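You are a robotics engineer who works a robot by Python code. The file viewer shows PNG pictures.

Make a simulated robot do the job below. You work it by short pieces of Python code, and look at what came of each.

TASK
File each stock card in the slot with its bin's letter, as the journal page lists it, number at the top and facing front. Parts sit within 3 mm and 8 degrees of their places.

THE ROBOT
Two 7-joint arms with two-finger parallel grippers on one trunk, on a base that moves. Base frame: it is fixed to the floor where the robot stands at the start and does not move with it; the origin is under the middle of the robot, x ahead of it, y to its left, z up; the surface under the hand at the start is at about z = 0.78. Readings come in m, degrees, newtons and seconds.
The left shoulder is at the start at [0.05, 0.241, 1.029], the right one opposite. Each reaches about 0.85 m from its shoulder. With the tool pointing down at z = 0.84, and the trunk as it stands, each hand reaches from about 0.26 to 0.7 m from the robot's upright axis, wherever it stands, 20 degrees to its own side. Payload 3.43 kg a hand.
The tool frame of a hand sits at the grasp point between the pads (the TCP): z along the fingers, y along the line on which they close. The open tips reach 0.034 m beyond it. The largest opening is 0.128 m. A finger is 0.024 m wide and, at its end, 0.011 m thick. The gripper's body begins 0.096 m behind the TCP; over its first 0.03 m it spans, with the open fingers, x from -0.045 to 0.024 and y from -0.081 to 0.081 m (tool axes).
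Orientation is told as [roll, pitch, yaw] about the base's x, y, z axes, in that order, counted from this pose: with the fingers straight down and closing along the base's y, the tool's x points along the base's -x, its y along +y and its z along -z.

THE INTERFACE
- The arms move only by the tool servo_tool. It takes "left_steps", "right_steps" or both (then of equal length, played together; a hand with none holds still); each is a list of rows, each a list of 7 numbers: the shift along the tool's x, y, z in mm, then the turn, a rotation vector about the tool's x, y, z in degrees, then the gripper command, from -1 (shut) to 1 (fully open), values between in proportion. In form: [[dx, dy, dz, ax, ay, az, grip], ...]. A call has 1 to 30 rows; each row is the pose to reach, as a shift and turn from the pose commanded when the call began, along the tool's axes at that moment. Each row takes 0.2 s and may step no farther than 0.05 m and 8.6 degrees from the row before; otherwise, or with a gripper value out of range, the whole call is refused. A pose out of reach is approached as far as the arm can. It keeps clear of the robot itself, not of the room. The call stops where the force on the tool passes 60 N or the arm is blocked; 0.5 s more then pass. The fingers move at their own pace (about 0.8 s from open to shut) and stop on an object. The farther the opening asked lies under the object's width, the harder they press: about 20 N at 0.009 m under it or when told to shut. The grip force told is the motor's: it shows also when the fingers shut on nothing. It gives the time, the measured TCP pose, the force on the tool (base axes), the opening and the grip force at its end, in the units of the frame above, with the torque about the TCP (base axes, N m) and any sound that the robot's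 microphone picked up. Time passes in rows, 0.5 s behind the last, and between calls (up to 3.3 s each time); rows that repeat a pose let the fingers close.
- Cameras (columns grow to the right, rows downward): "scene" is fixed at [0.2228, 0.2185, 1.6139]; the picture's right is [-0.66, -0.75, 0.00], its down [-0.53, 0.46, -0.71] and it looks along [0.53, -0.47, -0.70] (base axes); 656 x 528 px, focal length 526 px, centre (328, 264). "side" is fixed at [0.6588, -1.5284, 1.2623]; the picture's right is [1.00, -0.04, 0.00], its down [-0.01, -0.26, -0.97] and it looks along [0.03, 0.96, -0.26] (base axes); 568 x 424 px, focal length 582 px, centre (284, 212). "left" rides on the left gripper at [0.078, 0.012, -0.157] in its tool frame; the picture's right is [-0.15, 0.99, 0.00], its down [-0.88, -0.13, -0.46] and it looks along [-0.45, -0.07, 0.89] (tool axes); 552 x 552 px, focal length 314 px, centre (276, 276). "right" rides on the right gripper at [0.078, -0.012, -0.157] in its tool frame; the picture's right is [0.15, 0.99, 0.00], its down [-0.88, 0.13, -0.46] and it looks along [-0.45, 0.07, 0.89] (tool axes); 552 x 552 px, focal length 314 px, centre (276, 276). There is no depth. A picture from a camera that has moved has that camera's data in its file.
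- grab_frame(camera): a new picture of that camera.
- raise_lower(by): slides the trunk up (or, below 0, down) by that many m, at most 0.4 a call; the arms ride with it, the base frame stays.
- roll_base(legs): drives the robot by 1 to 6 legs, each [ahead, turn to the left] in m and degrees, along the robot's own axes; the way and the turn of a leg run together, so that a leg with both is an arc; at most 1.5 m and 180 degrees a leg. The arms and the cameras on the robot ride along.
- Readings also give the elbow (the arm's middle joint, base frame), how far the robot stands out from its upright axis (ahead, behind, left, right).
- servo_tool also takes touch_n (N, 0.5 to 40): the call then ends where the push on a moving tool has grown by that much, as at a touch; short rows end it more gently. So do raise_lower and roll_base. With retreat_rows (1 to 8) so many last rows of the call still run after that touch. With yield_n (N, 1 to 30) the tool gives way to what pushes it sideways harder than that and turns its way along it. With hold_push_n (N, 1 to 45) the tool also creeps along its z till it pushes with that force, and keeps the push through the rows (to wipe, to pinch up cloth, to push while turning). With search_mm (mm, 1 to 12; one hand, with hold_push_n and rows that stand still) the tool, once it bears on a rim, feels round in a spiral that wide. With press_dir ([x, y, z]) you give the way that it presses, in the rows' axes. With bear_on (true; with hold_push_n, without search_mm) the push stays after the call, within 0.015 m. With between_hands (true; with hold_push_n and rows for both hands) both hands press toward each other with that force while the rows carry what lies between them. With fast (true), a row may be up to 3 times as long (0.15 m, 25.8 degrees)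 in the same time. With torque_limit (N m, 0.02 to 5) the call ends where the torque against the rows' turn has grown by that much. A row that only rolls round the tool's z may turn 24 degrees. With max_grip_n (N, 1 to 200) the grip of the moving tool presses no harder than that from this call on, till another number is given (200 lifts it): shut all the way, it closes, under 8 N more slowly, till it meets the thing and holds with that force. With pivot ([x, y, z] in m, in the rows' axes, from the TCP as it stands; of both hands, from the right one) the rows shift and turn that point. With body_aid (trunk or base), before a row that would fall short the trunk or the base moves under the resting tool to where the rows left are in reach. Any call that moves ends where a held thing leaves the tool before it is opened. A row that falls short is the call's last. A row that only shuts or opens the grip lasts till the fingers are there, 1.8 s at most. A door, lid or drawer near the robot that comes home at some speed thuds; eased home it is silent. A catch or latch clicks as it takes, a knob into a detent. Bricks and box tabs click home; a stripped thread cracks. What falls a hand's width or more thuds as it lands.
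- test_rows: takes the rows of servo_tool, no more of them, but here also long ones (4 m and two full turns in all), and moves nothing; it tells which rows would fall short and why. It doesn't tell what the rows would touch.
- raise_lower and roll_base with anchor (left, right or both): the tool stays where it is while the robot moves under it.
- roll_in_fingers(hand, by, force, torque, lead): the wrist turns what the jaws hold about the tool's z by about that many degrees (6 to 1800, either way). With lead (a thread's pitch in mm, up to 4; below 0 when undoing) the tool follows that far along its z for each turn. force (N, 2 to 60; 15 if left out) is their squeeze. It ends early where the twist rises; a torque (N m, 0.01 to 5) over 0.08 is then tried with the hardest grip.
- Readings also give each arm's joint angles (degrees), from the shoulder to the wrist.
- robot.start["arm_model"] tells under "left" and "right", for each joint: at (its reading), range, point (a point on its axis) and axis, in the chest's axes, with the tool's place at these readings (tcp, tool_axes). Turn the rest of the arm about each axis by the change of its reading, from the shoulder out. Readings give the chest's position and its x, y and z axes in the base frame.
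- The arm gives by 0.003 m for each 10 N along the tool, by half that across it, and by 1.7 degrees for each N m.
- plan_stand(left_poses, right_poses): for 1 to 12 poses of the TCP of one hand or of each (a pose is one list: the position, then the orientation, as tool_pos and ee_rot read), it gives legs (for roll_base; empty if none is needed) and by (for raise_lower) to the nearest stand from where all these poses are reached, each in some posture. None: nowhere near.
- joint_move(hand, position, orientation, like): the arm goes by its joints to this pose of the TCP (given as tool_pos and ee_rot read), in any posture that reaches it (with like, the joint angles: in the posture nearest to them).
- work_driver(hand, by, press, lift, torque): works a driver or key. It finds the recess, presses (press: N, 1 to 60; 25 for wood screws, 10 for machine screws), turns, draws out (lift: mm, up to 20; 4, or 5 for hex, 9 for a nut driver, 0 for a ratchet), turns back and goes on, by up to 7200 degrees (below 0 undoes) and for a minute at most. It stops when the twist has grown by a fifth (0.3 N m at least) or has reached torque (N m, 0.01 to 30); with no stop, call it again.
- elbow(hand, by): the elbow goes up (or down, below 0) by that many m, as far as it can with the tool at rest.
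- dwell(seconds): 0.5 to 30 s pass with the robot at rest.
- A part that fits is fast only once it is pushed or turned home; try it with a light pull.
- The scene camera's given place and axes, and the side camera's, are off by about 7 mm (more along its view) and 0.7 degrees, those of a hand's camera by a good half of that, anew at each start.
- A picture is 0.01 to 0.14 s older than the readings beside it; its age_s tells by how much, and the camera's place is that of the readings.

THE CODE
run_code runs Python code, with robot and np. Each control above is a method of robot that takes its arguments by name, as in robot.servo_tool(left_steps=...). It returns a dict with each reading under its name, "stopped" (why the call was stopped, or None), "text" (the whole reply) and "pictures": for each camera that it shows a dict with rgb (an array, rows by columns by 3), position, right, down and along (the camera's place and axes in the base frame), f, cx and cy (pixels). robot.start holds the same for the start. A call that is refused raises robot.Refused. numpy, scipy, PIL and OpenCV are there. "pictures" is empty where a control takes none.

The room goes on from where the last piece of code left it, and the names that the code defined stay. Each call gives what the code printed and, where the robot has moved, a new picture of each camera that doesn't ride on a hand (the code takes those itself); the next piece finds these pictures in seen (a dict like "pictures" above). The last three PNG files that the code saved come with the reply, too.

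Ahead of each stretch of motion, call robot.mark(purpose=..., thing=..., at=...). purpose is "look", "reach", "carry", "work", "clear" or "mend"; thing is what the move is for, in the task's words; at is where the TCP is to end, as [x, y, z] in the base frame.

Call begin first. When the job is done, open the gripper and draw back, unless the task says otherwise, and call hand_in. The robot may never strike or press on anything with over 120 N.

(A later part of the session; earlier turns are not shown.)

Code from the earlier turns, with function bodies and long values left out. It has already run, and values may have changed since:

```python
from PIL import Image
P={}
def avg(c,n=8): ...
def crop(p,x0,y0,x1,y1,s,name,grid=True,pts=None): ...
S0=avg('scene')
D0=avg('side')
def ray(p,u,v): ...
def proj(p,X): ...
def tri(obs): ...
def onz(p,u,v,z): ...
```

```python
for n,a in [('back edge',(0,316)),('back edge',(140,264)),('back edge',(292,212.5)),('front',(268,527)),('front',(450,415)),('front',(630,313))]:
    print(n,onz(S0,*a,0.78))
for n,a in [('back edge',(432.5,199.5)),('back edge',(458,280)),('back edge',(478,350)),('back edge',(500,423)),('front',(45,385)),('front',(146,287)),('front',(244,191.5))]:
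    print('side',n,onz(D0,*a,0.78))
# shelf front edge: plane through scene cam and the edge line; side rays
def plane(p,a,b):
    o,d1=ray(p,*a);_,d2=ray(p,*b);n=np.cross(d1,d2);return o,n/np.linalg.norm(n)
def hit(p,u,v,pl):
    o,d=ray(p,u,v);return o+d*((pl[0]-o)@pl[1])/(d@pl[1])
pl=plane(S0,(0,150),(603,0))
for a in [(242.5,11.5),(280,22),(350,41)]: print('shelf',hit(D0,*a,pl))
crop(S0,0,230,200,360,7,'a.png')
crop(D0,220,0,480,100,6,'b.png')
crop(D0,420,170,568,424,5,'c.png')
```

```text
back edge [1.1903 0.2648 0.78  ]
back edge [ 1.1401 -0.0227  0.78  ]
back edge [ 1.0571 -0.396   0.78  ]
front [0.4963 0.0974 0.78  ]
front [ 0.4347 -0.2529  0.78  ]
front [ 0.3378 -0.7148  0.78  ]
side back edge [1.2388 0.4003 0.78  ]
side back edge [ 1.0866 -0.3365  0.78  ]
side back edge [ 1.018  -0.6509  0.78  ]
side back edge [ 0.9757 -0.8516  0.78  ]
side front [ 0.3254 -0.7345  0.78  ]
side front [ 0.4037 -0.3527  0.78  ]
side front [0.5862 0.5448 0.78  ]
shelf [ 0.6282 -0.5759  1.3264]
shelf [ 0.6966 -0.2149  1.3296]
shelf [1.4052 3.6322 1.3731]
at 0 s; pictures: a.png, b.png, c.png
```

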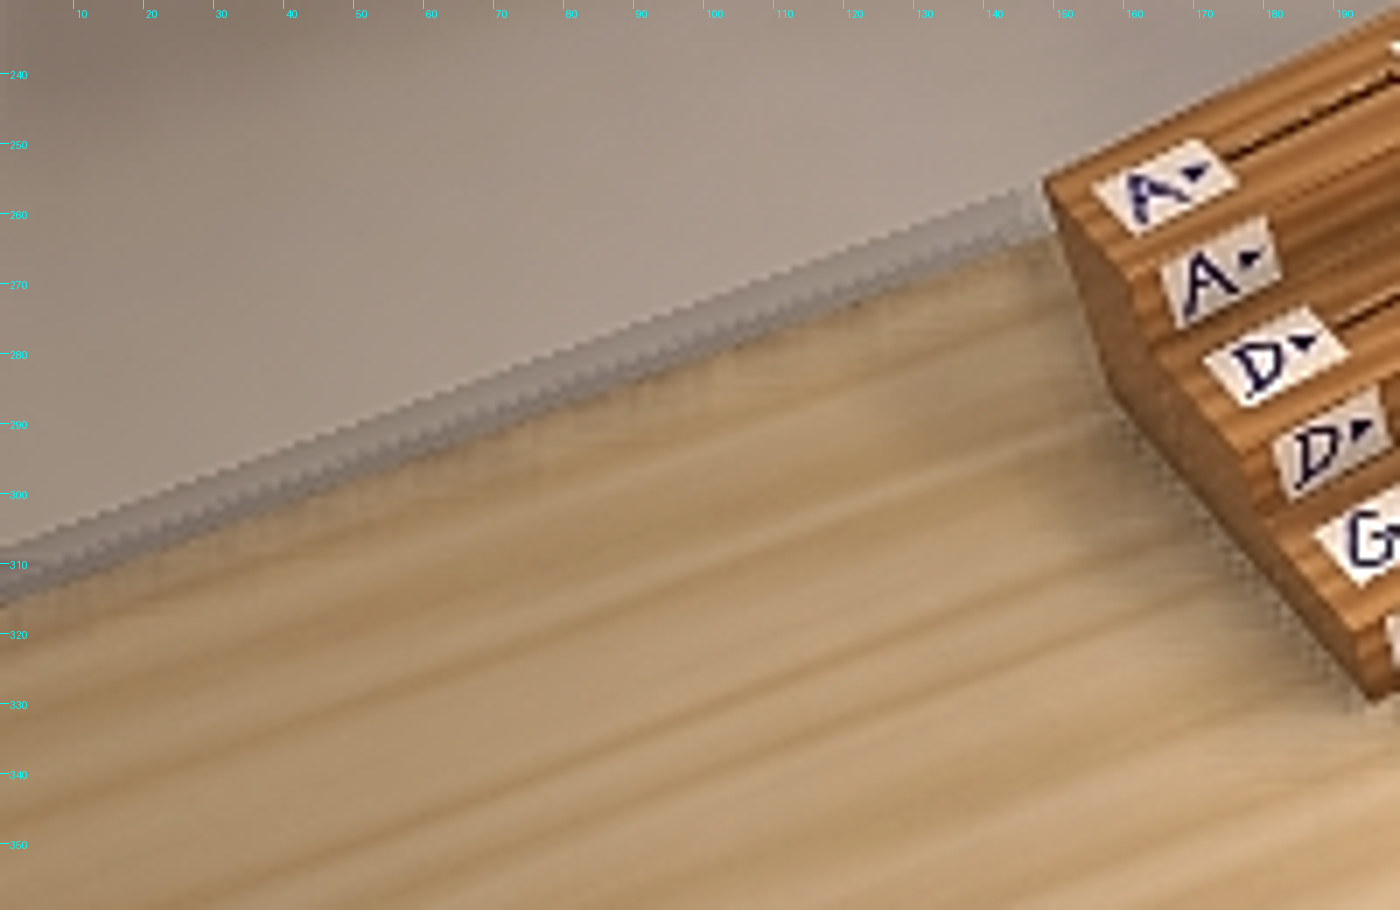

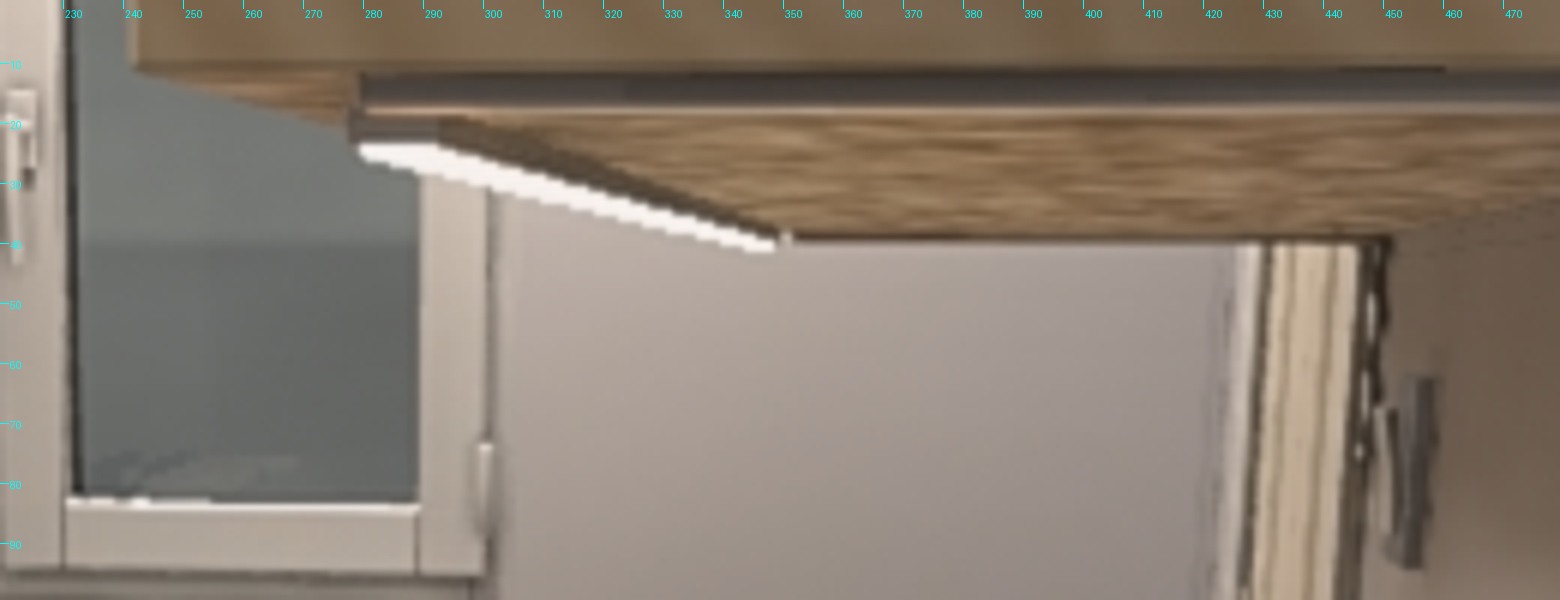

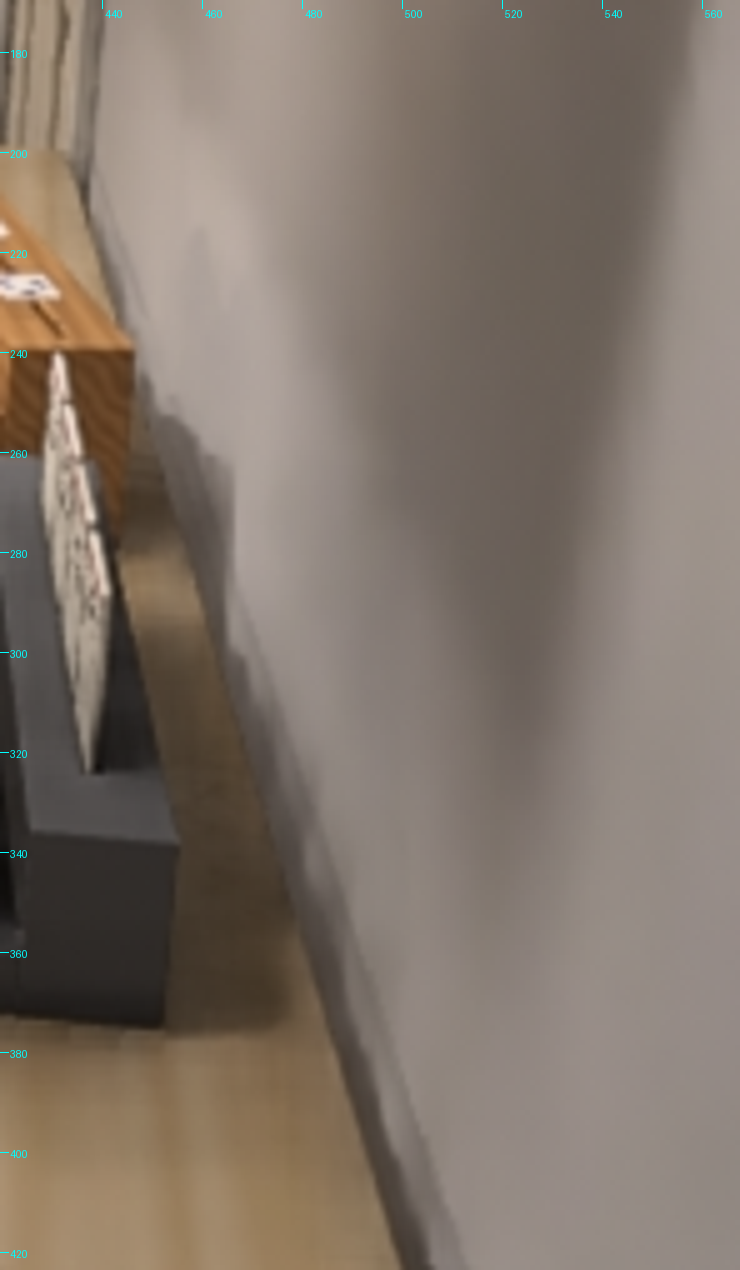

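```python
from scipy.spatial.transform import Rotation as Rot
from scipy.optimize import least_squares
R0=np.diag([-1.,1,-1])
def eul2R(e): return Rot.from_euler('xyz',e,degrees=True).as_matrix()@R0
def R2eul(R): return Rot.from_matrix(R@R0.T).as_euler('xyz',degrees=True)
TH=-11.7
def dirs(a): a=np.radians(a); return np.array([np.cos(a),np.sin(a),0]),np.array([-np.sin(a),np.cos(a),0])
N,T=dirs(TH);Z=np.array([0,0,1.])
def W(n,t,z): return n*N+t*T+z*Z
def NT(X): X=np.array(X);return np.stack([X@N,X@T,X[...,2]],-1)
def toolR(a,phi,lean=0):
    n,t=dirs(a);p=np.radians(phi)
    z=-(np.sin(p)*t+np.cos(p)*Z); y=-n; x=np.cross(y,z)
    R=np.stack([x,y,z],1)
    return Rot.from_rotvec(-t*np.radians(lean)).as_matrix()@R
def pose(X,R): return [float(v) for v in list(X)+list(R2eul(R))]
print(toolR(TH,30),toolR(TH,0,5))
for phi in [0,30,45]:
    ps=[pose(W(1.055,-0.436,0.915),toolR(TH,phi)),pose(W(1.011,-0.467,0.875),toolR(TH,phi)),pose(W(1.026,0.126,0.95),toolR(-1.2,phi)),pose(W(1.063,-0.076,0.98),toolR(-1.2,phi)),pose(W(0.918,0.103,0.89),toolR(-1.2,phi))]
    for h in ['left','right']:
        for sub in [ps,ps[:1],ps[3:4]]:
            r=robot.plan_stand(**{h+'_poses':sub})
            print(phi,h,len(sub),r['text'] if isinstance(r,dict) else r)
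```

```text
[[-0.1756 -0.9792 -0.1014]
 [-0.848   0.2028 -0.4896]
 [ 0.5     0.     -0.866 ]] [[-0.2028 -0.9755  0.0853]
 [-0.9792  0.202  -0.0177]
 [ 0.     -0.0872 -0.9962]]
0 left 5 legs: None
by: None
0 left 1 legs: [[0.0, -71.6], [0.4743, 0.0], [0.0, -18.4]]
by: 0.1
0 left 1 legs: [[0.0, -33.7], [0.2704, 0.0], [0.0, -56.3]]
by: 0.2
0 right 5 legs: None
by: None
0 right 1 legs: [[0.0, -71.6], [0.4743, 0.0], [0.0, 131.6]]
by: 0.1
0 right 1 legs: [[0.0, -33.7], [0.2704, 0.0], [0.0, 93.7]]
by: 0.2
30 left 5 legs: None
by: None
30 left 1 legs: [[0.0, -53.1], [0.375, 0.0], [0.0, -36.9]]
by: -0.1
30 left 1 legs: [[0.0, -33.7], [0.2704, 0.0], [0.0, -26.3]]
by: 0.1
30 right 5 legs: None
by: None
30 right 1 legs: [[0.0, -53.1], [0.375, 0.0], [0.0, 113.1]]
by: -0.1
30 right 1 legs: [[0.0, -18.4], [0.2372, 0.0], [0.0, 78.4]]
by: 0.1
45 left 5 legs: None
by: None
45 left 1 legs: [[0.0, -53.1], [0.375, 0.0], [0.0, -36.9]]
by: -0.1
45 left 1 legs: [[0.0, -33.7], [0.2704, 0.0], [0.0, -26.3]]
by: 0.1
45 right 5 legs: None
by: None
45 right 1 legs: [[0.0, -53.1], [0.375, 0.0], [0.0, 113.1]]
by: -0.1
45 right 1 legs: [[0.0, 14.0], [0.3092, 0.0], [0.0, 46.0]]
by: -0.1
at 0 s; pictures: scene, side
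```

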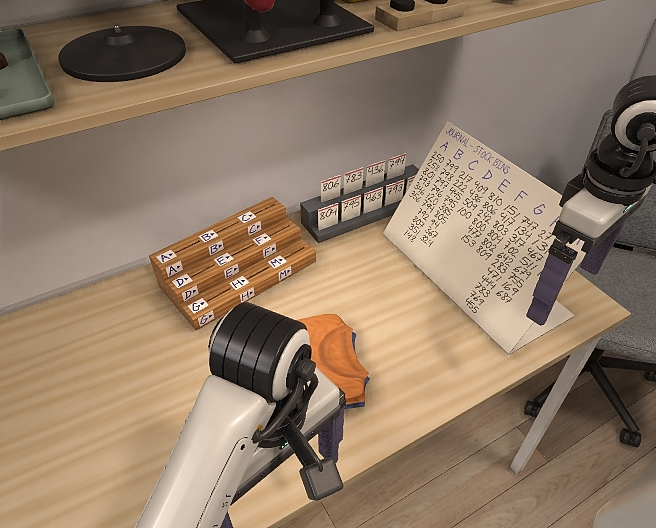

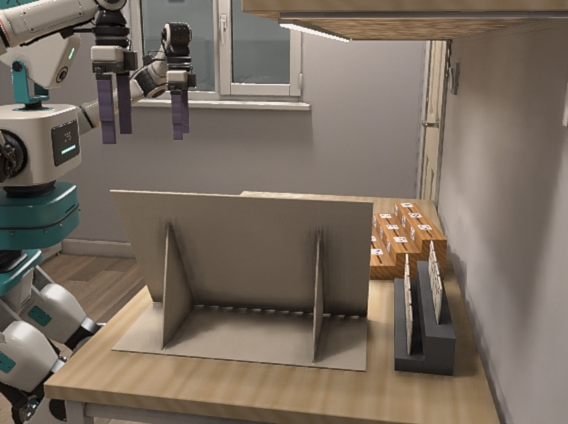

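```python
import time
def stand_of(r):
    if r.get('legs') is None: return None
    x,y,h=-0.0011,0.0017,0.
    for d,a in r['legs']:
        x+=d*np.cos(np.radians(h));y+=d*np.sin(np.radians(h));h+=a
    return np.round(NT(np.array([x,y,0]))[:2],3),round(h,1),r['by']
t0=time.time()
for n in [1.06,1.09,1.12,1.15,1.18]:
  for t in [-0.2,-0.05,0.1,0.25]:
    r=robot.plan_stand(left_poses=[pose(W(n,t,0.93),toolR(TH,0))])
    print(n,t,stand_of(r))
print(time.time()-t0)
AM=robot.start['arm_model']
def fk(hand,q,full=False):
    m=AM[hand];R=np.eye(3);p=np.zeros(3);pts=[]
    for i in range(7):
        a=np.array(m['axis'][i]);a=a/np.linalg.norm(a);c=np.array(m['point'][i])
        pts.append(R@c+p)
        Ri=Rot.from_rotvec(a*np.radians(q[i]-m['at'][i])).as_matrix()
        p=p+R@(c-Ri@c);R=R@Ri
    X=R@np.array(m['tcp'])+p;Rt=R@np.array(m['tool_axes']).T
    return (X,Rt,np.array(pts)) if full else (X,Rt)
for e in [2,10,20,30,40]:
    X,Rt,pts=fk('left',[0,90,0,e,0,0,0],True);print(e,np.linalg.norm(pts[5]-pts[1]),pts[3],pts[5])
```

```text
1.06 -0.2 (array([ 0.249, -0.1  ]), -90.0, 0.1)
1.06 -0.05 (array([ 0.249, -0.1  ]), -90.0, 0.1)
1.06 0.1 None
1.06 0.25 (array([0.247, 0.283]), -90.0, 0.1)
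1.09 -0.2 None
1.09 -0.05 None
1.09 0.1 None
1.09 0.25 (array([0.832, 0.787]), -90.0, 0.1)
1.12 -0.2 None
1.12 -0.05 None
1.12 0.1 None
1.12 0.25 (array([0.832, 0.787]), -90.0, 0.1)
1.15 -0.2 None
1.15 -0.05 None
1.15 0.1 None
1.15 0.25 (array([0.832, 0.787]), -90.0, 0.1)
1.18 -0.2 None
1.18 -0.05 None
1.18 0.1 None
1.18 0.25 (array([0.832, 0.787]), -90.0, 0.1)
6.140060186386108
2 0.6106656812812996 [0.07   0.5511 0.0001] [0.0604 0.8517 0.0002]
10 0.611222130382447 [0.07   0.5511 0.0001] [0.1024 0.8501 0.0002]
20 0.6077323220674042 [0.07   0.5511 0.0001] [0.1538 0.8399 0.0002]
30 0.599618564718738 [0.07   0.5511 0.0001] [0.2027 0.821  0.0002]
40 0.5869426610874336 [0.07   0.5511 0.0001] [0.2475 0.7938 0.0002]
at 0 s; pictures: scene, side
```

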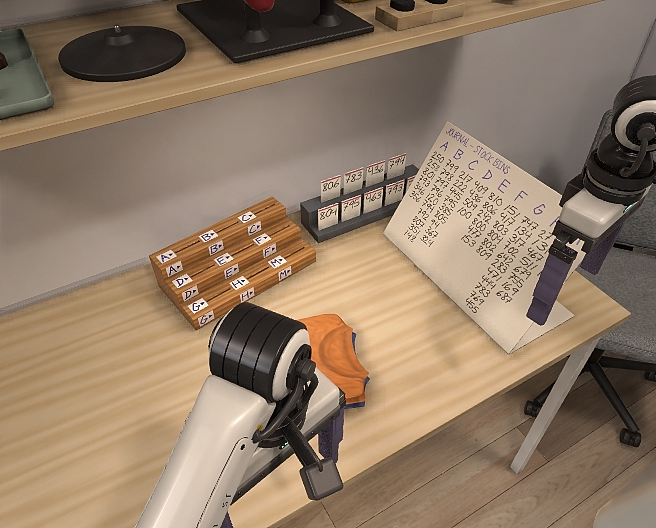

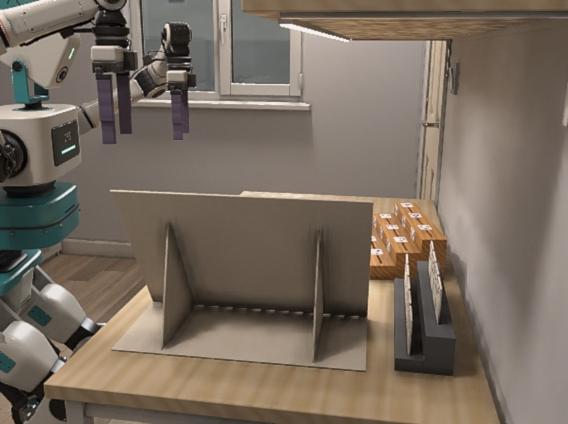

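```python
rng=np.random.default_rng(0)
res={}
t0=time.time()
while time.time()-t0<40:
    n=rng.uniform(0.98,1.12);t=rng.uniform(-0.45,0.4);z=rng.uniform(0.88,1.0);phi=rng.choice([0,30,45]);h=rng.choice(['left','right'])
    s=stand_of(robot.plan_stand(**{h+'_poses':[pose(W(n,t,z),toolR(TH,phi))]}))
    if s is not None: res.setdefault((s[1],s[2]),set()).add(tuple(s[0]))
for k in sorted(res): print(k,[(float(a),float(b)) for a,b in sorted(res[k],reverse=True)[:5]])
crop(D0,0,0,200,424,3.5,'a.png')
```

```text
(-90.0, -0.1) [(0.28, -0.247), (0.277, 0.136)]
(-90.0, 0.0) [(0.743, 0.845), (0.247, 0.283)]
(-90.0, 0.1) [(0.832, 0.787), (0.743, 0.845), (0.249, -0.1), (0.247, 0.283)]
(-90.0, 0.2) [(0.249, -0.1), (0.247, 0.283)]
(-60.0, 0.0) [(0.743, 0.845)]
(-60.0, 0.1) [(0.249, -0.1), (0.247, 0.283)]
(0.0, -0.1) [(0.832, 0.787)]
(0.0, 0.0) [(0.816, 0.86), (0.743, 0.845), (0.654, 0.903), (0.566, 0.961), (0.492, 0.946)]
(0.0, 0.1) [(0.743, 0.845)]
(60.0, -0.1) [(0.28, -0.247)]
(60.0, 0.0) [(0.249, -0.1), (0.247, 0.283)]
(60.0, 0.1) [(0.249, -0.1), (0.247, 0.283), (0.236, -0.409), (0.234, -0.026)]
(60.0, 0.2) [(0.249, -0.1), (0.247, 0.283), (0.236, -0.409)]
(90.0, -0.1) [(0.308, -0.011)]
at 0 s; pictures: scene, side, a.png
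```

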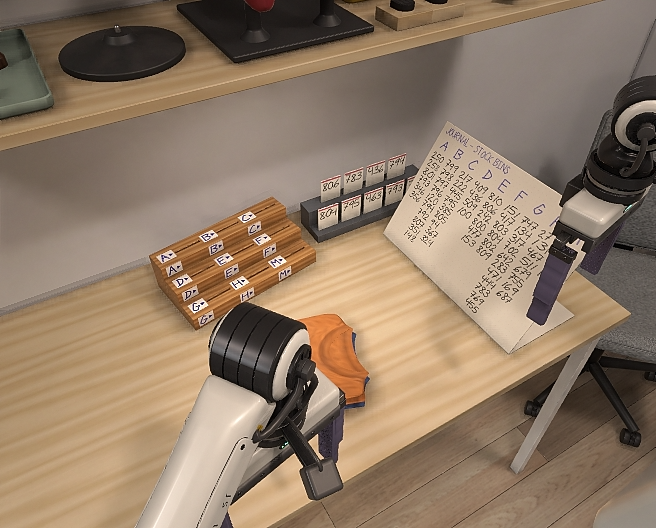

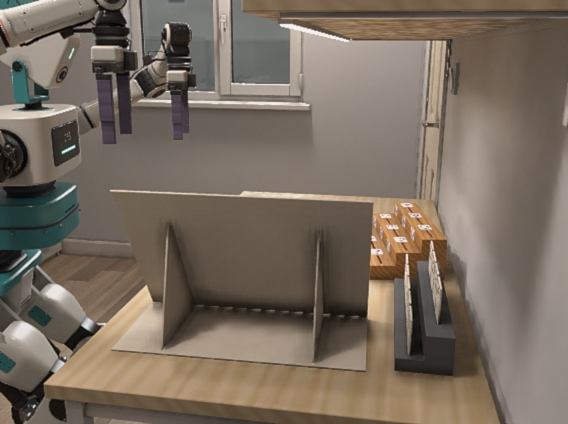

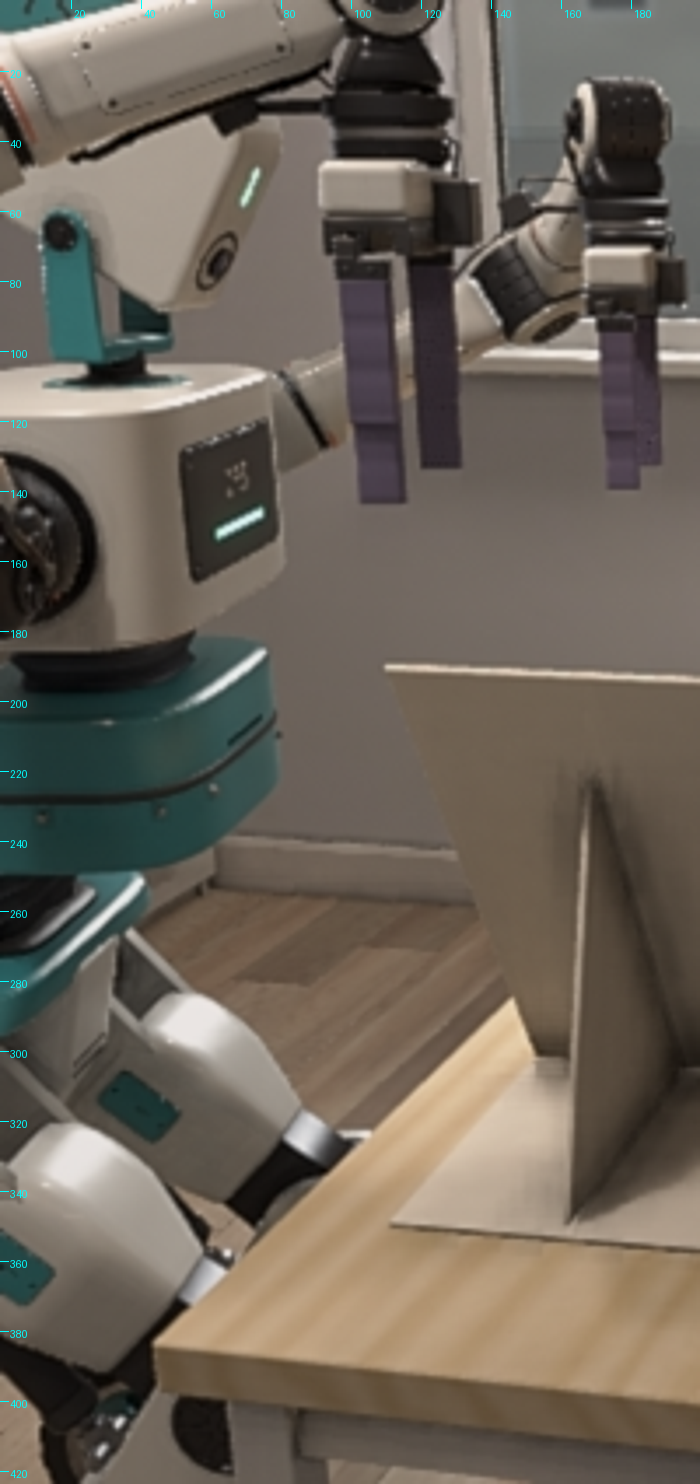

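```python
def sym(p,a,b):
    f=lambda v:np.r_[proj(p,[v[0],v[1],v[2]])-a,proj(p,[v[0],-v[1],v[2]])-b]
    s=least_squares(f,[0.1,0.1,0.6]);return s.x,s.fun
print('thigh top',sym(D0,(52,285),(18,322)))
print('thigh low end',sym(D0,(88,324),(57,364)))
print('patch',sym(D0,(39,315),(3,361)))
print('screen top',sym(D0,(75.5,119),(50.5,128.5)),sym(D0,(78,152),(54,165)))
def ony(p,u,v,y):
    o,d=ray(p,u,v);return o+d*(y-o[1])/d[1]
for y in [0.1,0.15,0.2]: print('hip far corner',ony(D0,41,251,y),'waist',ony(D0,78,225,y),ony(D0,70,185,y))
for y in [-0.1,-0.15,-0.2]: print('hip near',ony(D0,0,285,y),'waist bottom',ony(D0,10,248,y))
L0=P['left'];Rr0=P['right']
# overlay gripper model on the right hand
Xr=np.array(robot.start['right_tool_pos']);Rr=eul2R(robot.start['right_ee_rot'])
pts=[[x,y,z] for x in(-.024,.024) for y in (-.081,.081) for z in (-.096,-.126,-.156)]+[[x,y,.034] for x in(-.012,.012) for y in (-.075,-.064,.064,.075)]
pw=np.array(pts)@Rr.T+Xr
crop(S0,510,70,656,340,5,'a.png',pts=proj(S0,pw))
crop(D0,60,0,200,150,8,'b.png',pts=proj(D0,pw))
```

```text
thigh top (array([0.0204, 0.1256, 0.5945]), array([-0.0501, -0.0458,  0.0431,  0.0394]))
thigh low end (array([0.1112, 0.1255, 0.4688]), array([-1.7609, -1.1577,  1.5219,  1.0006]))
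patch (array([-0.0294,  0.1342,  0.4904]), array([ 0.9966,  0.8491, -0.8518, -0.7257]))
screen top (array([0.1447, 0.0984, 1.0905]), array([ 0.1354,  0.3902, -0.1193, -0.3438])) (array([0.1436, 0.097 , 1.0003]), array([ 0.0667,  0.1261, -0.059 , -0.1116]))
hip far corner [0.0097 0.1    0.7109] waist [0.1231 0.1    0.7885] [0.1115 0.1    0.9063]
hip far corner [-0.0102  0.15    0.694 ] waist [0.1067 0.15   0.7739] [0.0947 0.15   0.8954]
hip far corner [-0.0301  0.2     0.677 ] waist [0.0902 0.2    0.7594] [0.0779 0.2    0.8845]
hip near [-0.0249 -0.1     0.6873] waist bottom [ 0.0127 -0.1     0.7876]
hip near [-0.0009 -0.15    0.7075] waist bottom [ 0.0353 -0.15    0.8042]
hip near [ 0.023  -0.2     0.7276] waist bottom [ 0.0579 -0.2     0.8208]
at 0 s; pictures: a.png, b.png
```

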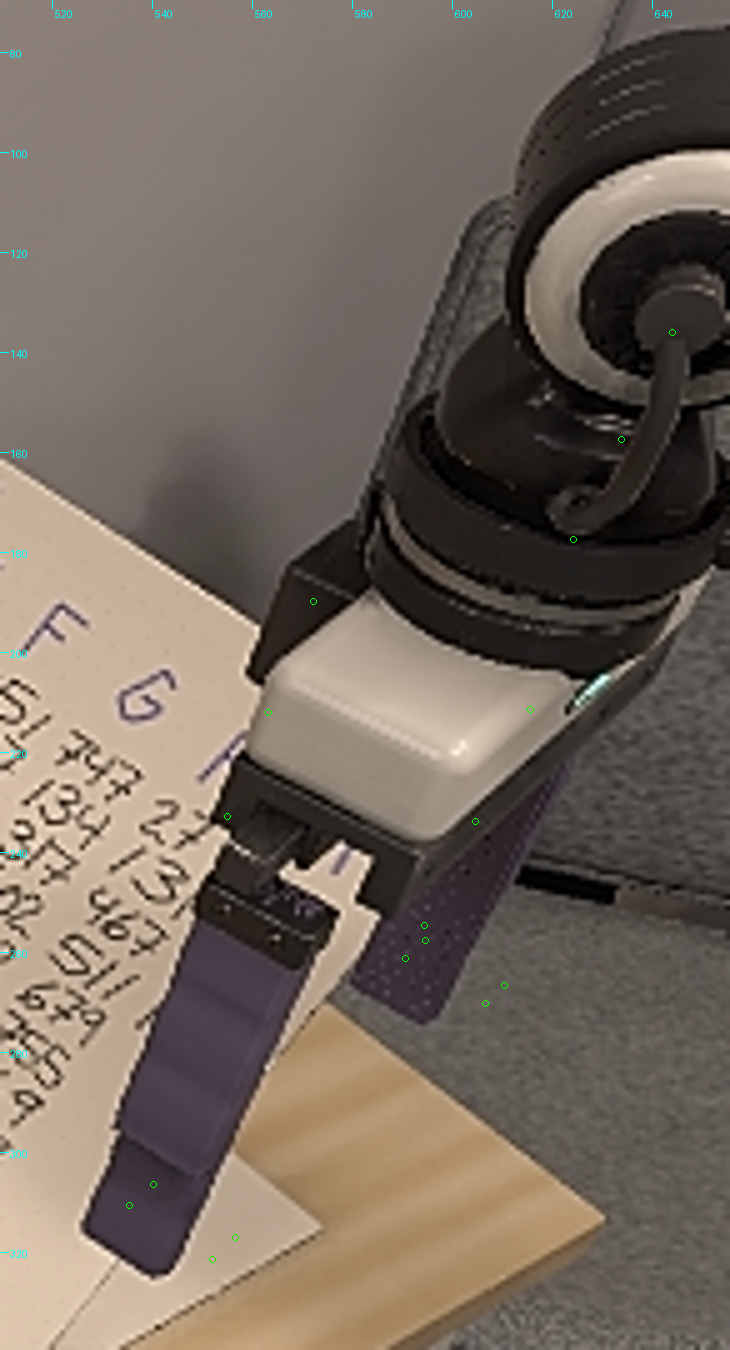

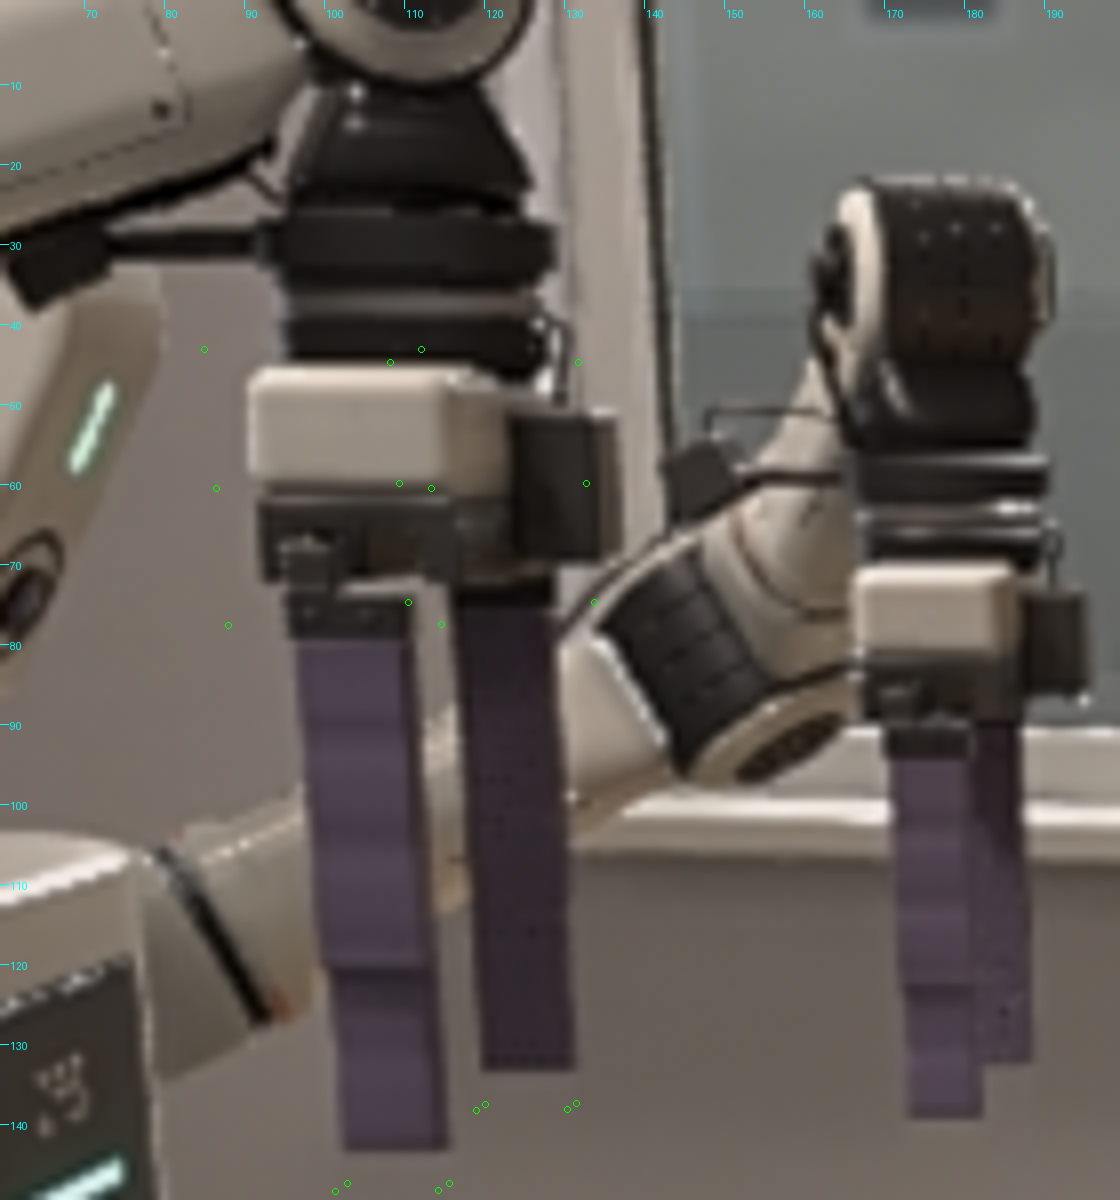

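```python
Xl=np.array(robot.start['left_tool_pos']);Rl=eul2R(robot.start['left_ee_rot'])
pwl=np.array(pts)@Rl.T+Xl
crop(S0,280,380,370,510,9,'a.png',pts=proj(S0,pwl))
crop(S0,0,0,330,160,5,'b.png')
crop(D0,30,180,260,424,5,'c.png')
```

```text
at 0 s; pictures: a.png, b.png, c.png
```

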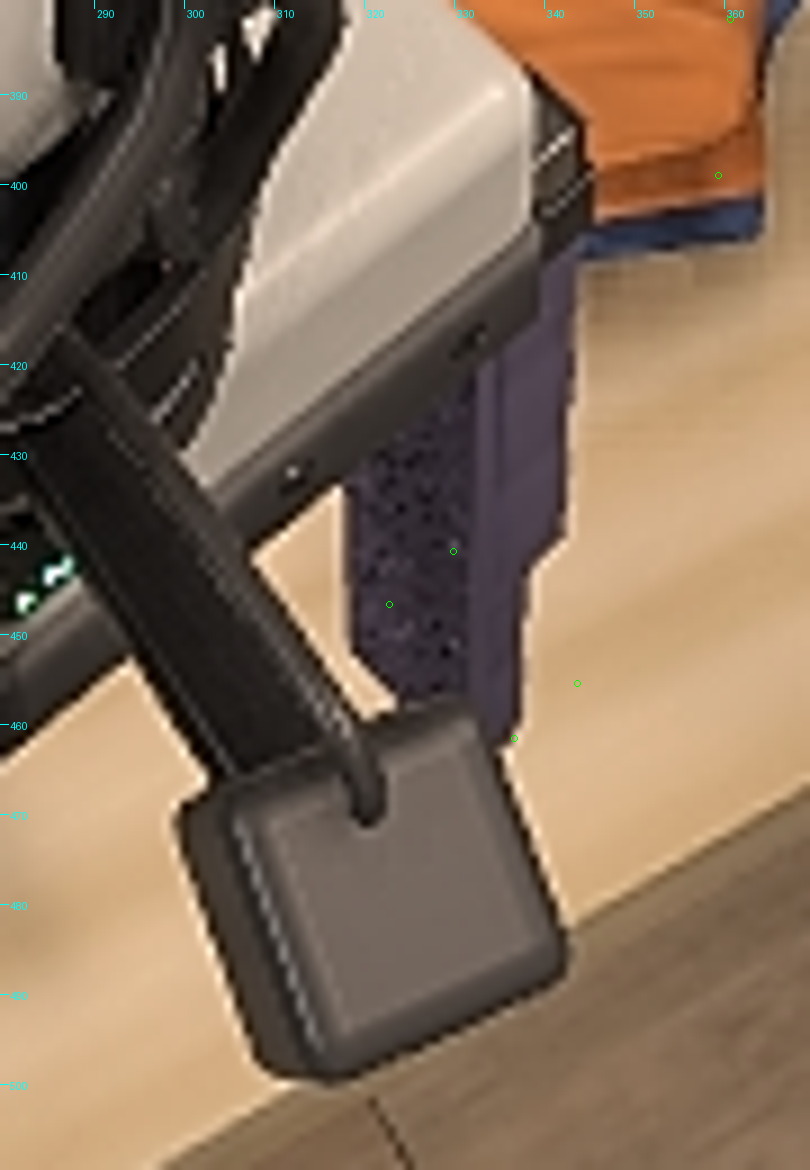

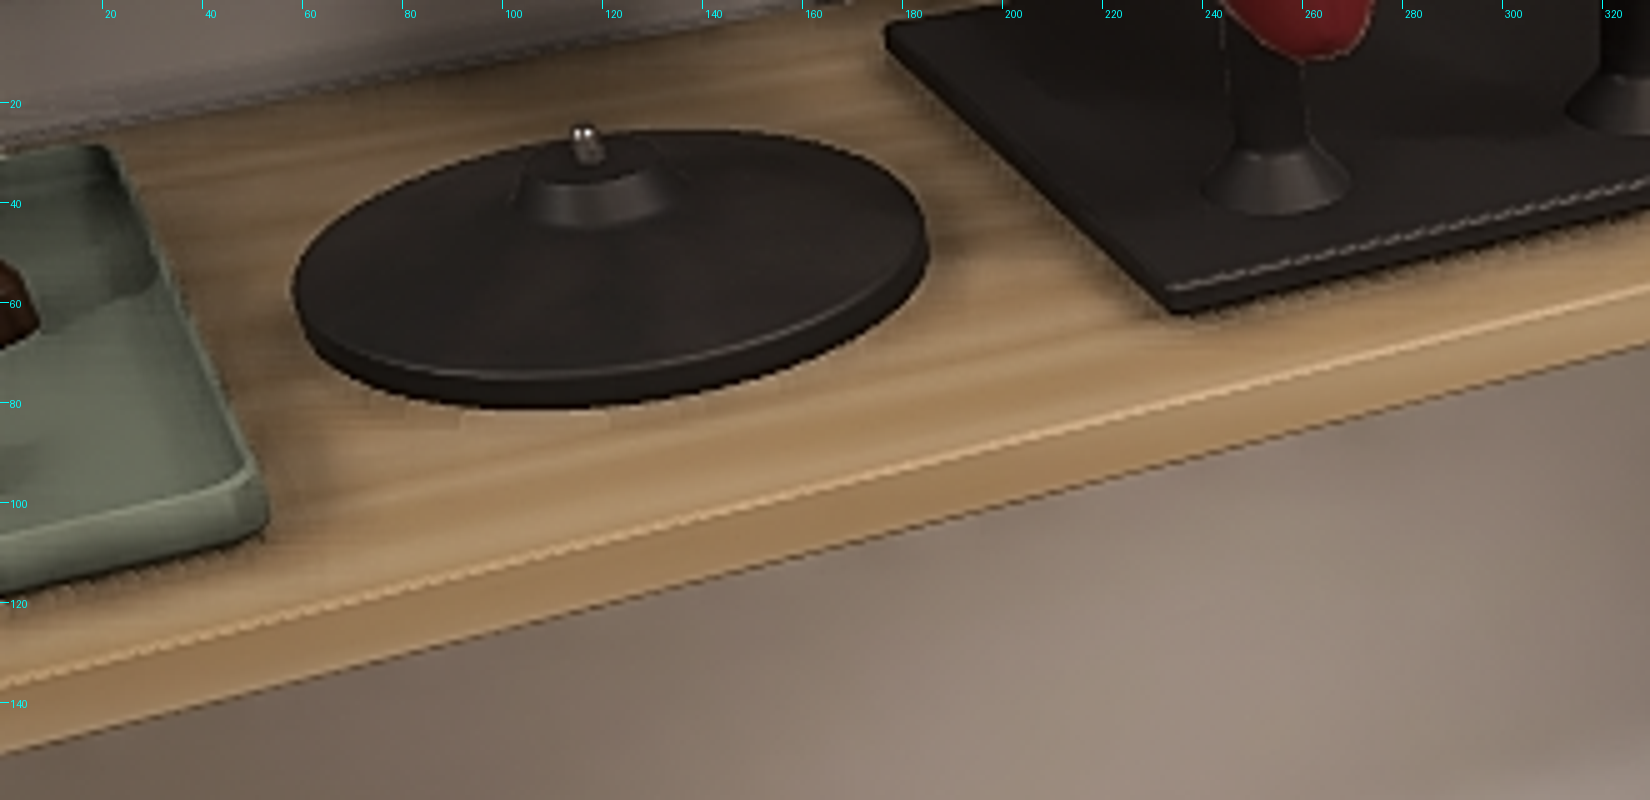

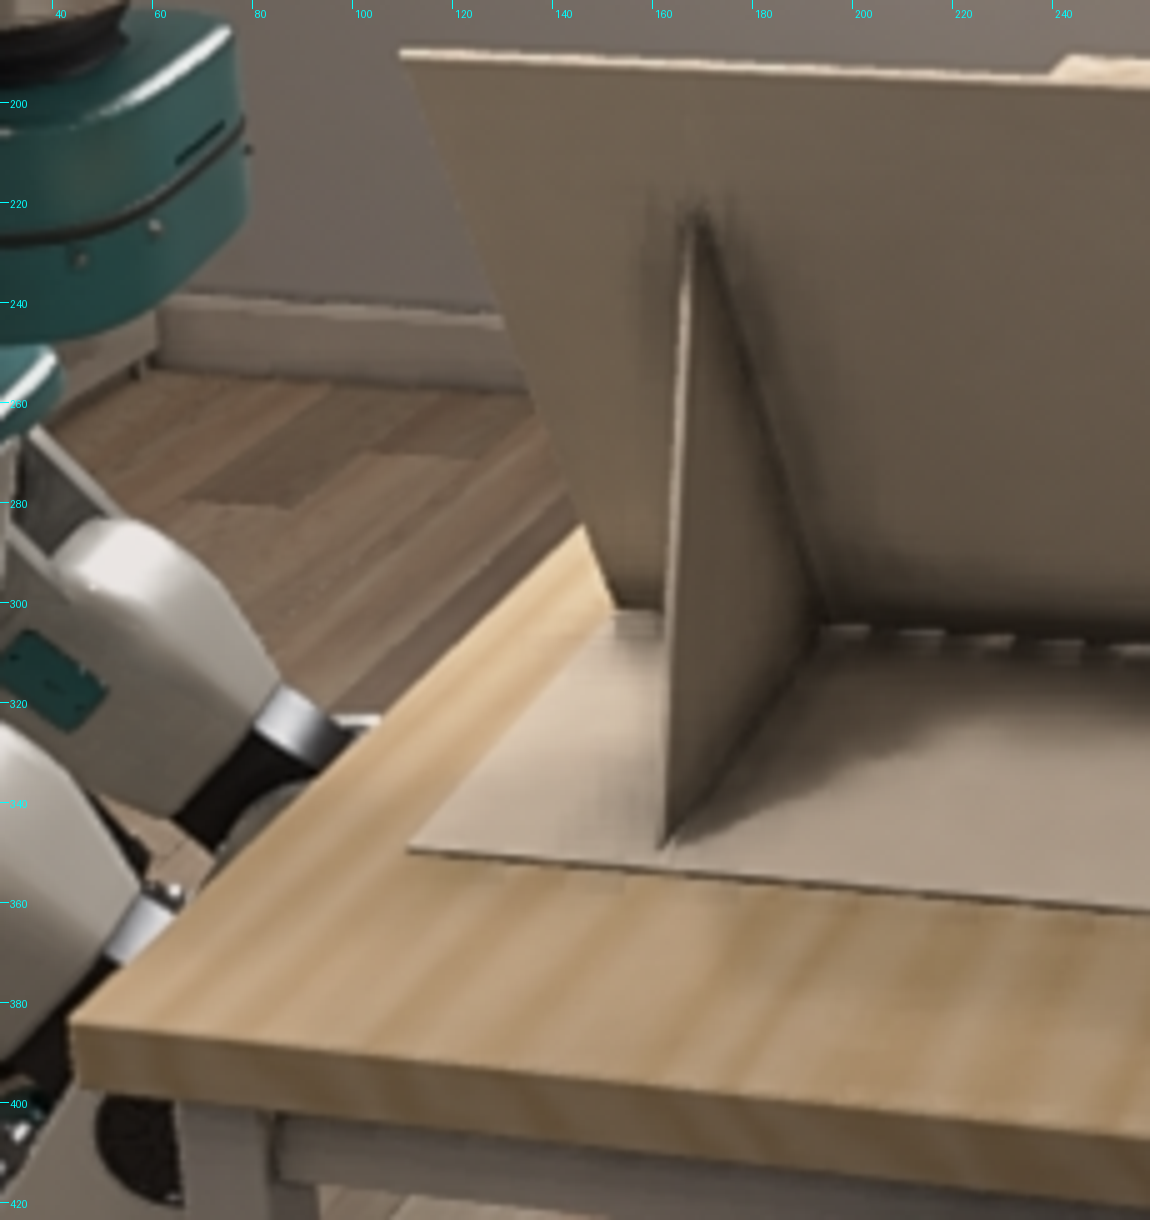

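```python
def adj(p,d):
    q=dict(p);Rd=Rot.from_rotvec(np.radians(d[3:6])).as_matrix()
    q['position']=np.array(p['position'])+d[:3]/1000
    for k in('right','down','along'): q[k]=Rd@np.array(p[k])
    return q
wr=lambda x,y,z:Rr@np.array([x,y,z])+Xr
wl=lambda x,y,z:Rl@np.array([x,y,z])+Xl
knownS=[(wr(-.012,.075,.034),(525.7,315.7)),(wr(.012,.075,.034),(543,325.7)),(wr(-.012,-.064,.034),(579.5,267)),(wr(.012,-.064,.034),(596,274.7)),(wl(-.012,-.064,.034),(318.3,452)),(wl(.012,-.075,.034),(337,461.5))]
knownD=[(wr(.012,-.075,.034),(102.2,143.2)),(wr(-.012,-.075,.034),(115.5,143.3)),(wr(.012,.064,.034),(119.7,133.2)),(wr(-.012,.064,.034),(131.3,133.2)),(wl(.012,-.075,.034),(172.8,139)),(wl(-.012,-.075,.034),(182.2,139.2)),(wl(-.012,.064,.034),(188.5,132))]
pairs={'ftbR':((271.5,195.5),(446.3,239.3)),'ftfR':((285.3,206.7),(421.5,239.5)),'fmfR':((300.3,228.3),(395.8,252.7)),'ftbL':((148.3,255.5),(414,202.3)),'ftfL':((161,269),(394,202)),'fmfL':((177.5,294),(373.5,212.5)),
'rbbL':((299.5,202.5),(438.5,261.5)),'rbfL':((308.7,212.3),(416.7,260.6)),'rffL':((317.5,235.3),(394.3,277.7)),'rbbR':((412,163.5),(455.3,338.2)),'806TL':((320.3,180.5),(431,240)),'804TL':((317.5,208.5),(406.5,253.3)),'794TR':((405.7,152.3),(440.7,288)),'794BR':((403.5,173.5),(437.5,324)),
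'jtf':((447,120.5),(372.5,202)),'jbf':((383,233),(366,316)),'jbn':((508.5,354),(152,301.5)),'jfoot':((574.3,314.7),(110.5,349.3)),'tc':((631,313),(43.3,383.5))}
def res(v):
    S=adj(S0,v[:6]);D=adj(D0,v[6:])
    r=[v[:3]/6,v[3:6]/.5,v[6:9]/6,v[9:]/.5]
    r+=[(proj(S,X)-u)/1. for X,u in knownS]+[(proj(D,X)-u)/.7 for X,u in knownD]
    Q={}
    for k,(a,b) in pairs.items():
        X,_=tri([(S,*a),(D,*b)]);Q[k]=X;r+=[(proj(S,X)-a)/.6,(proj(D,X)-b)/.6]
    r.append(np.array([Q['ftbR'][2]-Q['ftbL'][2],Q['rbbL'][2]-Q['rbbR'][2],Q['806TL'][2]-Q['794TR'][2],Q['jbf'][2]-Q['jbn'][2],Q['jfoot'][2]-0.002-Q['tc'][2]])/.0015)
    res.Q=Q
    return np.concatenate(r)
s=least_squares(res,np.zeros(12));print(s.x,np.sqrt(np.mean(s.fun**2)));res(s.x)
S1=adj(S0,s.x[:6]);D1=adj(D0,s.x[6:]);Q=res.Q
for k in Q: print(k,Q[k],NT(Q[k]))
zt=Q['tc'][2]
for a in [(0,316),(140,264),(292,212.5),(268,527),(450,415)]: print('S',NT(onz(S1,*a,zt)))
for a in [(432.5,199.5),(458,280),(478,350),(500,423),(146,284.5),(244,191)]: print('D',NT(onz(D1,*a,zt)))
for a in [(241,11),(280,22)]: print('shelf front low',NT(hit(D1,*a,plane(S1,(0,150),(330,68.5)))))
def at_n(p,u,v,n): return hit(p,u,v,(n*N,N))
for n in [.72,.73,.74]: print(n,NT(at_n(S1,0,150,n)),NT(at_n(S1,0,136.5,n)),NT(at_n(S1,330,68.5,n)),NT(at_n(S1,330,57,n)))
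for n in [1.10,1.12,1.14,1.16]: print(n,NT(at_n(S1,20,26,n)),NT(at_n(S1,160,3,n)),NT(at_n(D1,451,39,n)),NT(at_n(D1,480,32,n)))
# housing: black rail lower corners on the right hand
for nm,p,a,zz in [('S',S1,(552,233),-.102),('S',S1,(588,252),-.102)]:
    for zz in (-.096,-.102,-.106): print(nm,a,Rr.T@(onz(p,*a,Xr[2]-zz)-Xr))
print(Rr.T@(ony(D1,92,72,Xr[1]-.065)-Xr),Rr.T@(ony(D1,116,72.5,Xr[1]-.065)-Xr),Rr.T@(ony(D1,91,46,Xr[1]-.065)-Xr))
```

```text
[ 1.2408  0.6084  8.8778 -0.3852  0.1073 -0.8427 -1.2767 -1.2091 -2.0467 -0.3438 -0.1409  0.0184] 0.4111008563579583
ftbR [ 1.0479 -0.3558  0.8724] [ 1.0983 -0.1359  0.8724]
ftfR [ 0.9945 -0.3541  0.8716] [ 1.0457 -0.1451  0.8716]
fmfR [ 0.9409 -0.3527  0.8416] [ 0.9929 -0.1546  0.8416]
ftbL [ 1.0571 -0.0402  0.8719] [1.0433 0.175  0.8719]
ftfL [ 1.0035 -0.0395  0.8728] [0.9906 0.1648 0.8728]
fmfL [ 0.9496 -0.0386  0.8435] [0.9377 0.1548 0.8435]
rbbL [ 1.0157 -0.4127  0.8424] [ 1.0782 -0.1981  0.8424]
rbfL [ 0.9725 -0.4049  0.8421] [ 1.0344 -0.1993  0.8421]
rffL [ 0.9306 -0.3959  0.8016] [ 0.9916 -0.1989  0.8016]
rbbR [ 0.9451 -0.742   0.8425] [ 1.076  -0.535   0.8425]
806TL [ 0.9849 -0.4533  0.9031] [ 1.0564 -0.2441  0.9031]
804TL [ 0.949  -0.4129  0.8619] [ 1.013  -0.2118  0.8619]
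794TR [ 0.9327 -0.6931  0.9034] [ 1.0539 -0.4895  0.9034]
794BR [ 0.9316 -0.6929  0.8412] [ 1.0528 -0.4896  0.8412]
jtf [ 0.8218 -0.6828  1.0407] [ 0.9432 -0.502   1.0407]
jbf [ 0.8477 -0.5354  0.7817] [ 0.9387 -0.3524  0.7817]
jbn [ 0.4355 -0.4571  0.7812] [ 0.5192 -0.3592  0.7812]
jfoot [ 0.4012 -0.6463  0.7804] [ 0.5239 -0.5515  0.7804]
tc [ 0.3245 -0.7428  0.7775] [ 0.4683 -0.6615  0.7775]
S [1.1265 0.4844 0.7775]
S [1.1337 0.1891 0.7775]
S [ 1.1255 -0.1998  0.7775]
S [0.4701 0.1858 0.7775]
S [ 0.4765 -0.1762  0.7775]
D [1.1285 0.5999 0.7775]
D [ 1.1306 -0.1276  0.7775]
D [ 1.1279 -0.4423  0.7775]
D [ 1.1277 -0.6442  0.7775]
D [ 0.469  -0.2708  0.7775]
D [0.4739 0.6062 0.7775]
shelf front low [ 0.7896 -0.69    1.3033]
shelf front low [ 0.7936 -0.4613  1.3017]
0.72 [0.72   0.3085 1.3416] [0.72   0.3032 1.3549] [ 0.72   -0.0663  1.3407] [ 0.72   -0.0662  1.3551]
0.73 [0.73   0.3094 1.3364] [0.73  0.304 1.35 ] [ 0.73   -0.0723  1.3355] [ 0.73   -0.0722  1.3502]
0.74 [0.74   0.3103 1.3312] [0.74   0.3048 1.3451] [ 0.74   -0.0783  1.3303] [ 0.74   -0.0782  1.3453]
1.1 [1.1    0.2434 1.327 ] [1.1    0.0313 1.3254] [1.1    0.1048 1.2878] [ 1.1    -0.3429  1.2902]
1.12 [1.12   0.2431 1.3206] [1.12   0.0264 1.319 ] [1.12   0.3062 1.2916] [ 1.12   -0.2029  1.2943]
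1.14 [1.14   0.2427 1.3142] [1.14   0.0214 1.3126] [1.14   0.5075 1.2954] [ 1.14   -0.0629  1.2984]
1.16 [1.16   0.2424 1.3079] [1.16   0.0165 1.3062] [1.16   0.7088 1.2991] [1.16   0.0771 1.3025]
S (552, 233) [-0.0241  0.0646 -0.0961]
S (552, 233) [-0.0216  0.0722 -0.1021]
S (552, 233) [-0.02    0.0773 -0.1061]
S (588, 252) [ 0.0204  0.0636 -0.0961]
S (588, 252) [ 0.0222  0.0712 -0.1021]
S (588, 252) [ 0.0234  0.0763 -0.1061]
[ 0.0225 -0.0652 -0.096 ] [-0.0212 -0.0652 -0.0951] [ 0.0204 -0.0652 -0.1419]
at 0 s; pictures: none, as the robot has not moved
```

```python
LIM=np.array(AM['left']['range'])
def chest(x,y,h,z): return np.array([x,y,z]),Rot.from_euler('z',h,degrees=True).as_matrix()
def ik(X,R,ch,q0,elb=None,w=0.0):
    c,Rc=ch
    def f(q):
        x,r,p=fk('left',q,True)
        e=[(Rc@x+c-X)*1000,np.degrees(Rot.from_matrix(Rc@r@R.T).as_rotvec())*5,(q-q0)*0.002]
        if elb is not None: e.append((Rc@p[3]+c-elb)*w)
        return np.concatenate(e)
    s=least_squares(f,np.clip(q0,LIM[:,0]+.6,LIM[:,1]-.6),bounds=(LIM[:,0]+.5,LIM[:,1]-.5))
    x,r,p=fk('left',s.x,True)
    return s.x,np.linalg.norm(s.fun[:6]),Rc@p[3]+c,np.linalg.norm(p[5]-p[1])
ax=W(0.254,-0.135,0);ch=chest(ax[0],ax[1],-81.7,1.119)
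FA=-1.6
def tcp_from_tip(tip,R): return tip-0.034*R[:,2]
fn,ft=dirs(FA)
def slot(r,c): return np.array([1.021,-0.312,0.872])-fn*0.054*r-Z*0.03*r+ft*0.102*(2-c)
rackF=[W(1.012,-0.2395-0.0635*i,0.862) for i in range(5)];rackB=[W(1.055,-0.2715-0.0635*i,0.903) for i in range(4)]
jobs=[('793',rackF[3],(0,0),18),('794',rackB[3],(0,1),38),('795',rackF[1],(0,2),30),('436',rackB[2],(1,0),30),('806',rackB[0],(1,1),30),('804',rackF[0],(1,2),30),('783',rackB[1],(2,0),30),('?',rackF[4],(2,1),35),('463',rackF[2],(2,2),30)]
q=np.array([40,70,-40,50,-40,95,-90.])
for nm,top,(r,c),phi in jobs:
    for lab,tip,R in [('pick',top-0.02*Z,toolR(TH,phi)),('place',slot(r,c)+0.07*Z,toolR(FA,phi))]:
        qq,e,el,D=ik(tcp_from_tip(tip,R),R,ch,q,W(0.7,0.2,1.0),2)
        print(nm,lab,np.round(qq),round(e,2),NT(el),round(D,3))
print(robot.test_rows(left_steps=[[0,0,50,0,0,0,1]]))
```

```text
793 pick [ 67.  66. -53.  49. -96.  82. -41.] 0.0 [ 0.8035 -0.1312  1.0748] 0.571
793 place [ 92. 114. -62.  35. -97. 106. -87.] 0.0 [0.7329 0.1033 1.1242] 0.594
794 pick [ 70.  67. -54.  37. -78.  71. -57.] 0.0 [ 0.8046 -0.1298  1.0818] 0.591
794 place [103. 116. -76.  42. -76.  98. -80.] 0.0 [0.7265 0.1093 1.096 ] 0.583
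795 pick [ 82.  97. -92.  71. -62.  62. -54.] 0.0 [0.7835 0.0223 1.1206] 0.521
795 place [100. 109. -79.  54. -77.  91. -63.] 0.0 [0.7501 0.0813 1.1085] 0.561
436 pick [ 65.  73. -49.  44. -84.  79. -53.] 0.0 [ 0.8066 -0.0967  1.0865] 0.581
436 place [111. 130. -72.  56. -90. 107. -82.] 0.0 [0.6725 0.1502 1.0594] 0.558
806 pick [ 63.  94. -67.  55. -60.  73. -63.] 0.0 [0.79   0.0053 1.127 ] 0.559
806 place [111. 128. -82.  70. -83.  97. -66.] 0.0 [0.6812 0.1437 1.0583] 0.522
804 pick [ 111.  106. -111.   72.  -71.   71.  -57.] 0.0 [0.7615 0.0615 1.0876] 0.516
804 place [109. 121. -88.  76. -80.  88. -54.] 0.0 [0.711  0.1214 1.0724] 0.505
783 pick [ 40.  81. -27.  52. -79.  79. -55.] 0.0 [ 0.8012 -0.0413  1.0879] 0.566
783 place [117. 142. -77.  75. -90. 107. -76.] 0.0 [0.6181 0.1674 1.0154] 0.509
? pick [ 59.  66. -48.  50. -84.  66. -46.] 0.0 [ 0.8013 -0.1241  1.0581] 0.57
? place [115. 141. -87.  85. -79.  92. -64.] 0.0 [0.6233 0.1684 1.0245] 0.476
463 pick [ 11.  78.  -2.  66. -83.  72. -46.] 0.0 [ 0.7936 -0.0253  1.0607] 0.533
463 place [112. 131. -93.  93. -81.  84. -48.] 0.0 [0.6716 0.148  1.0485] 0.45
{'stopped': None, 'text': 'every row is in reach', 'every row is in reach': '', 'pictures': {}}
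at 0 s; pictures: scene, side
```

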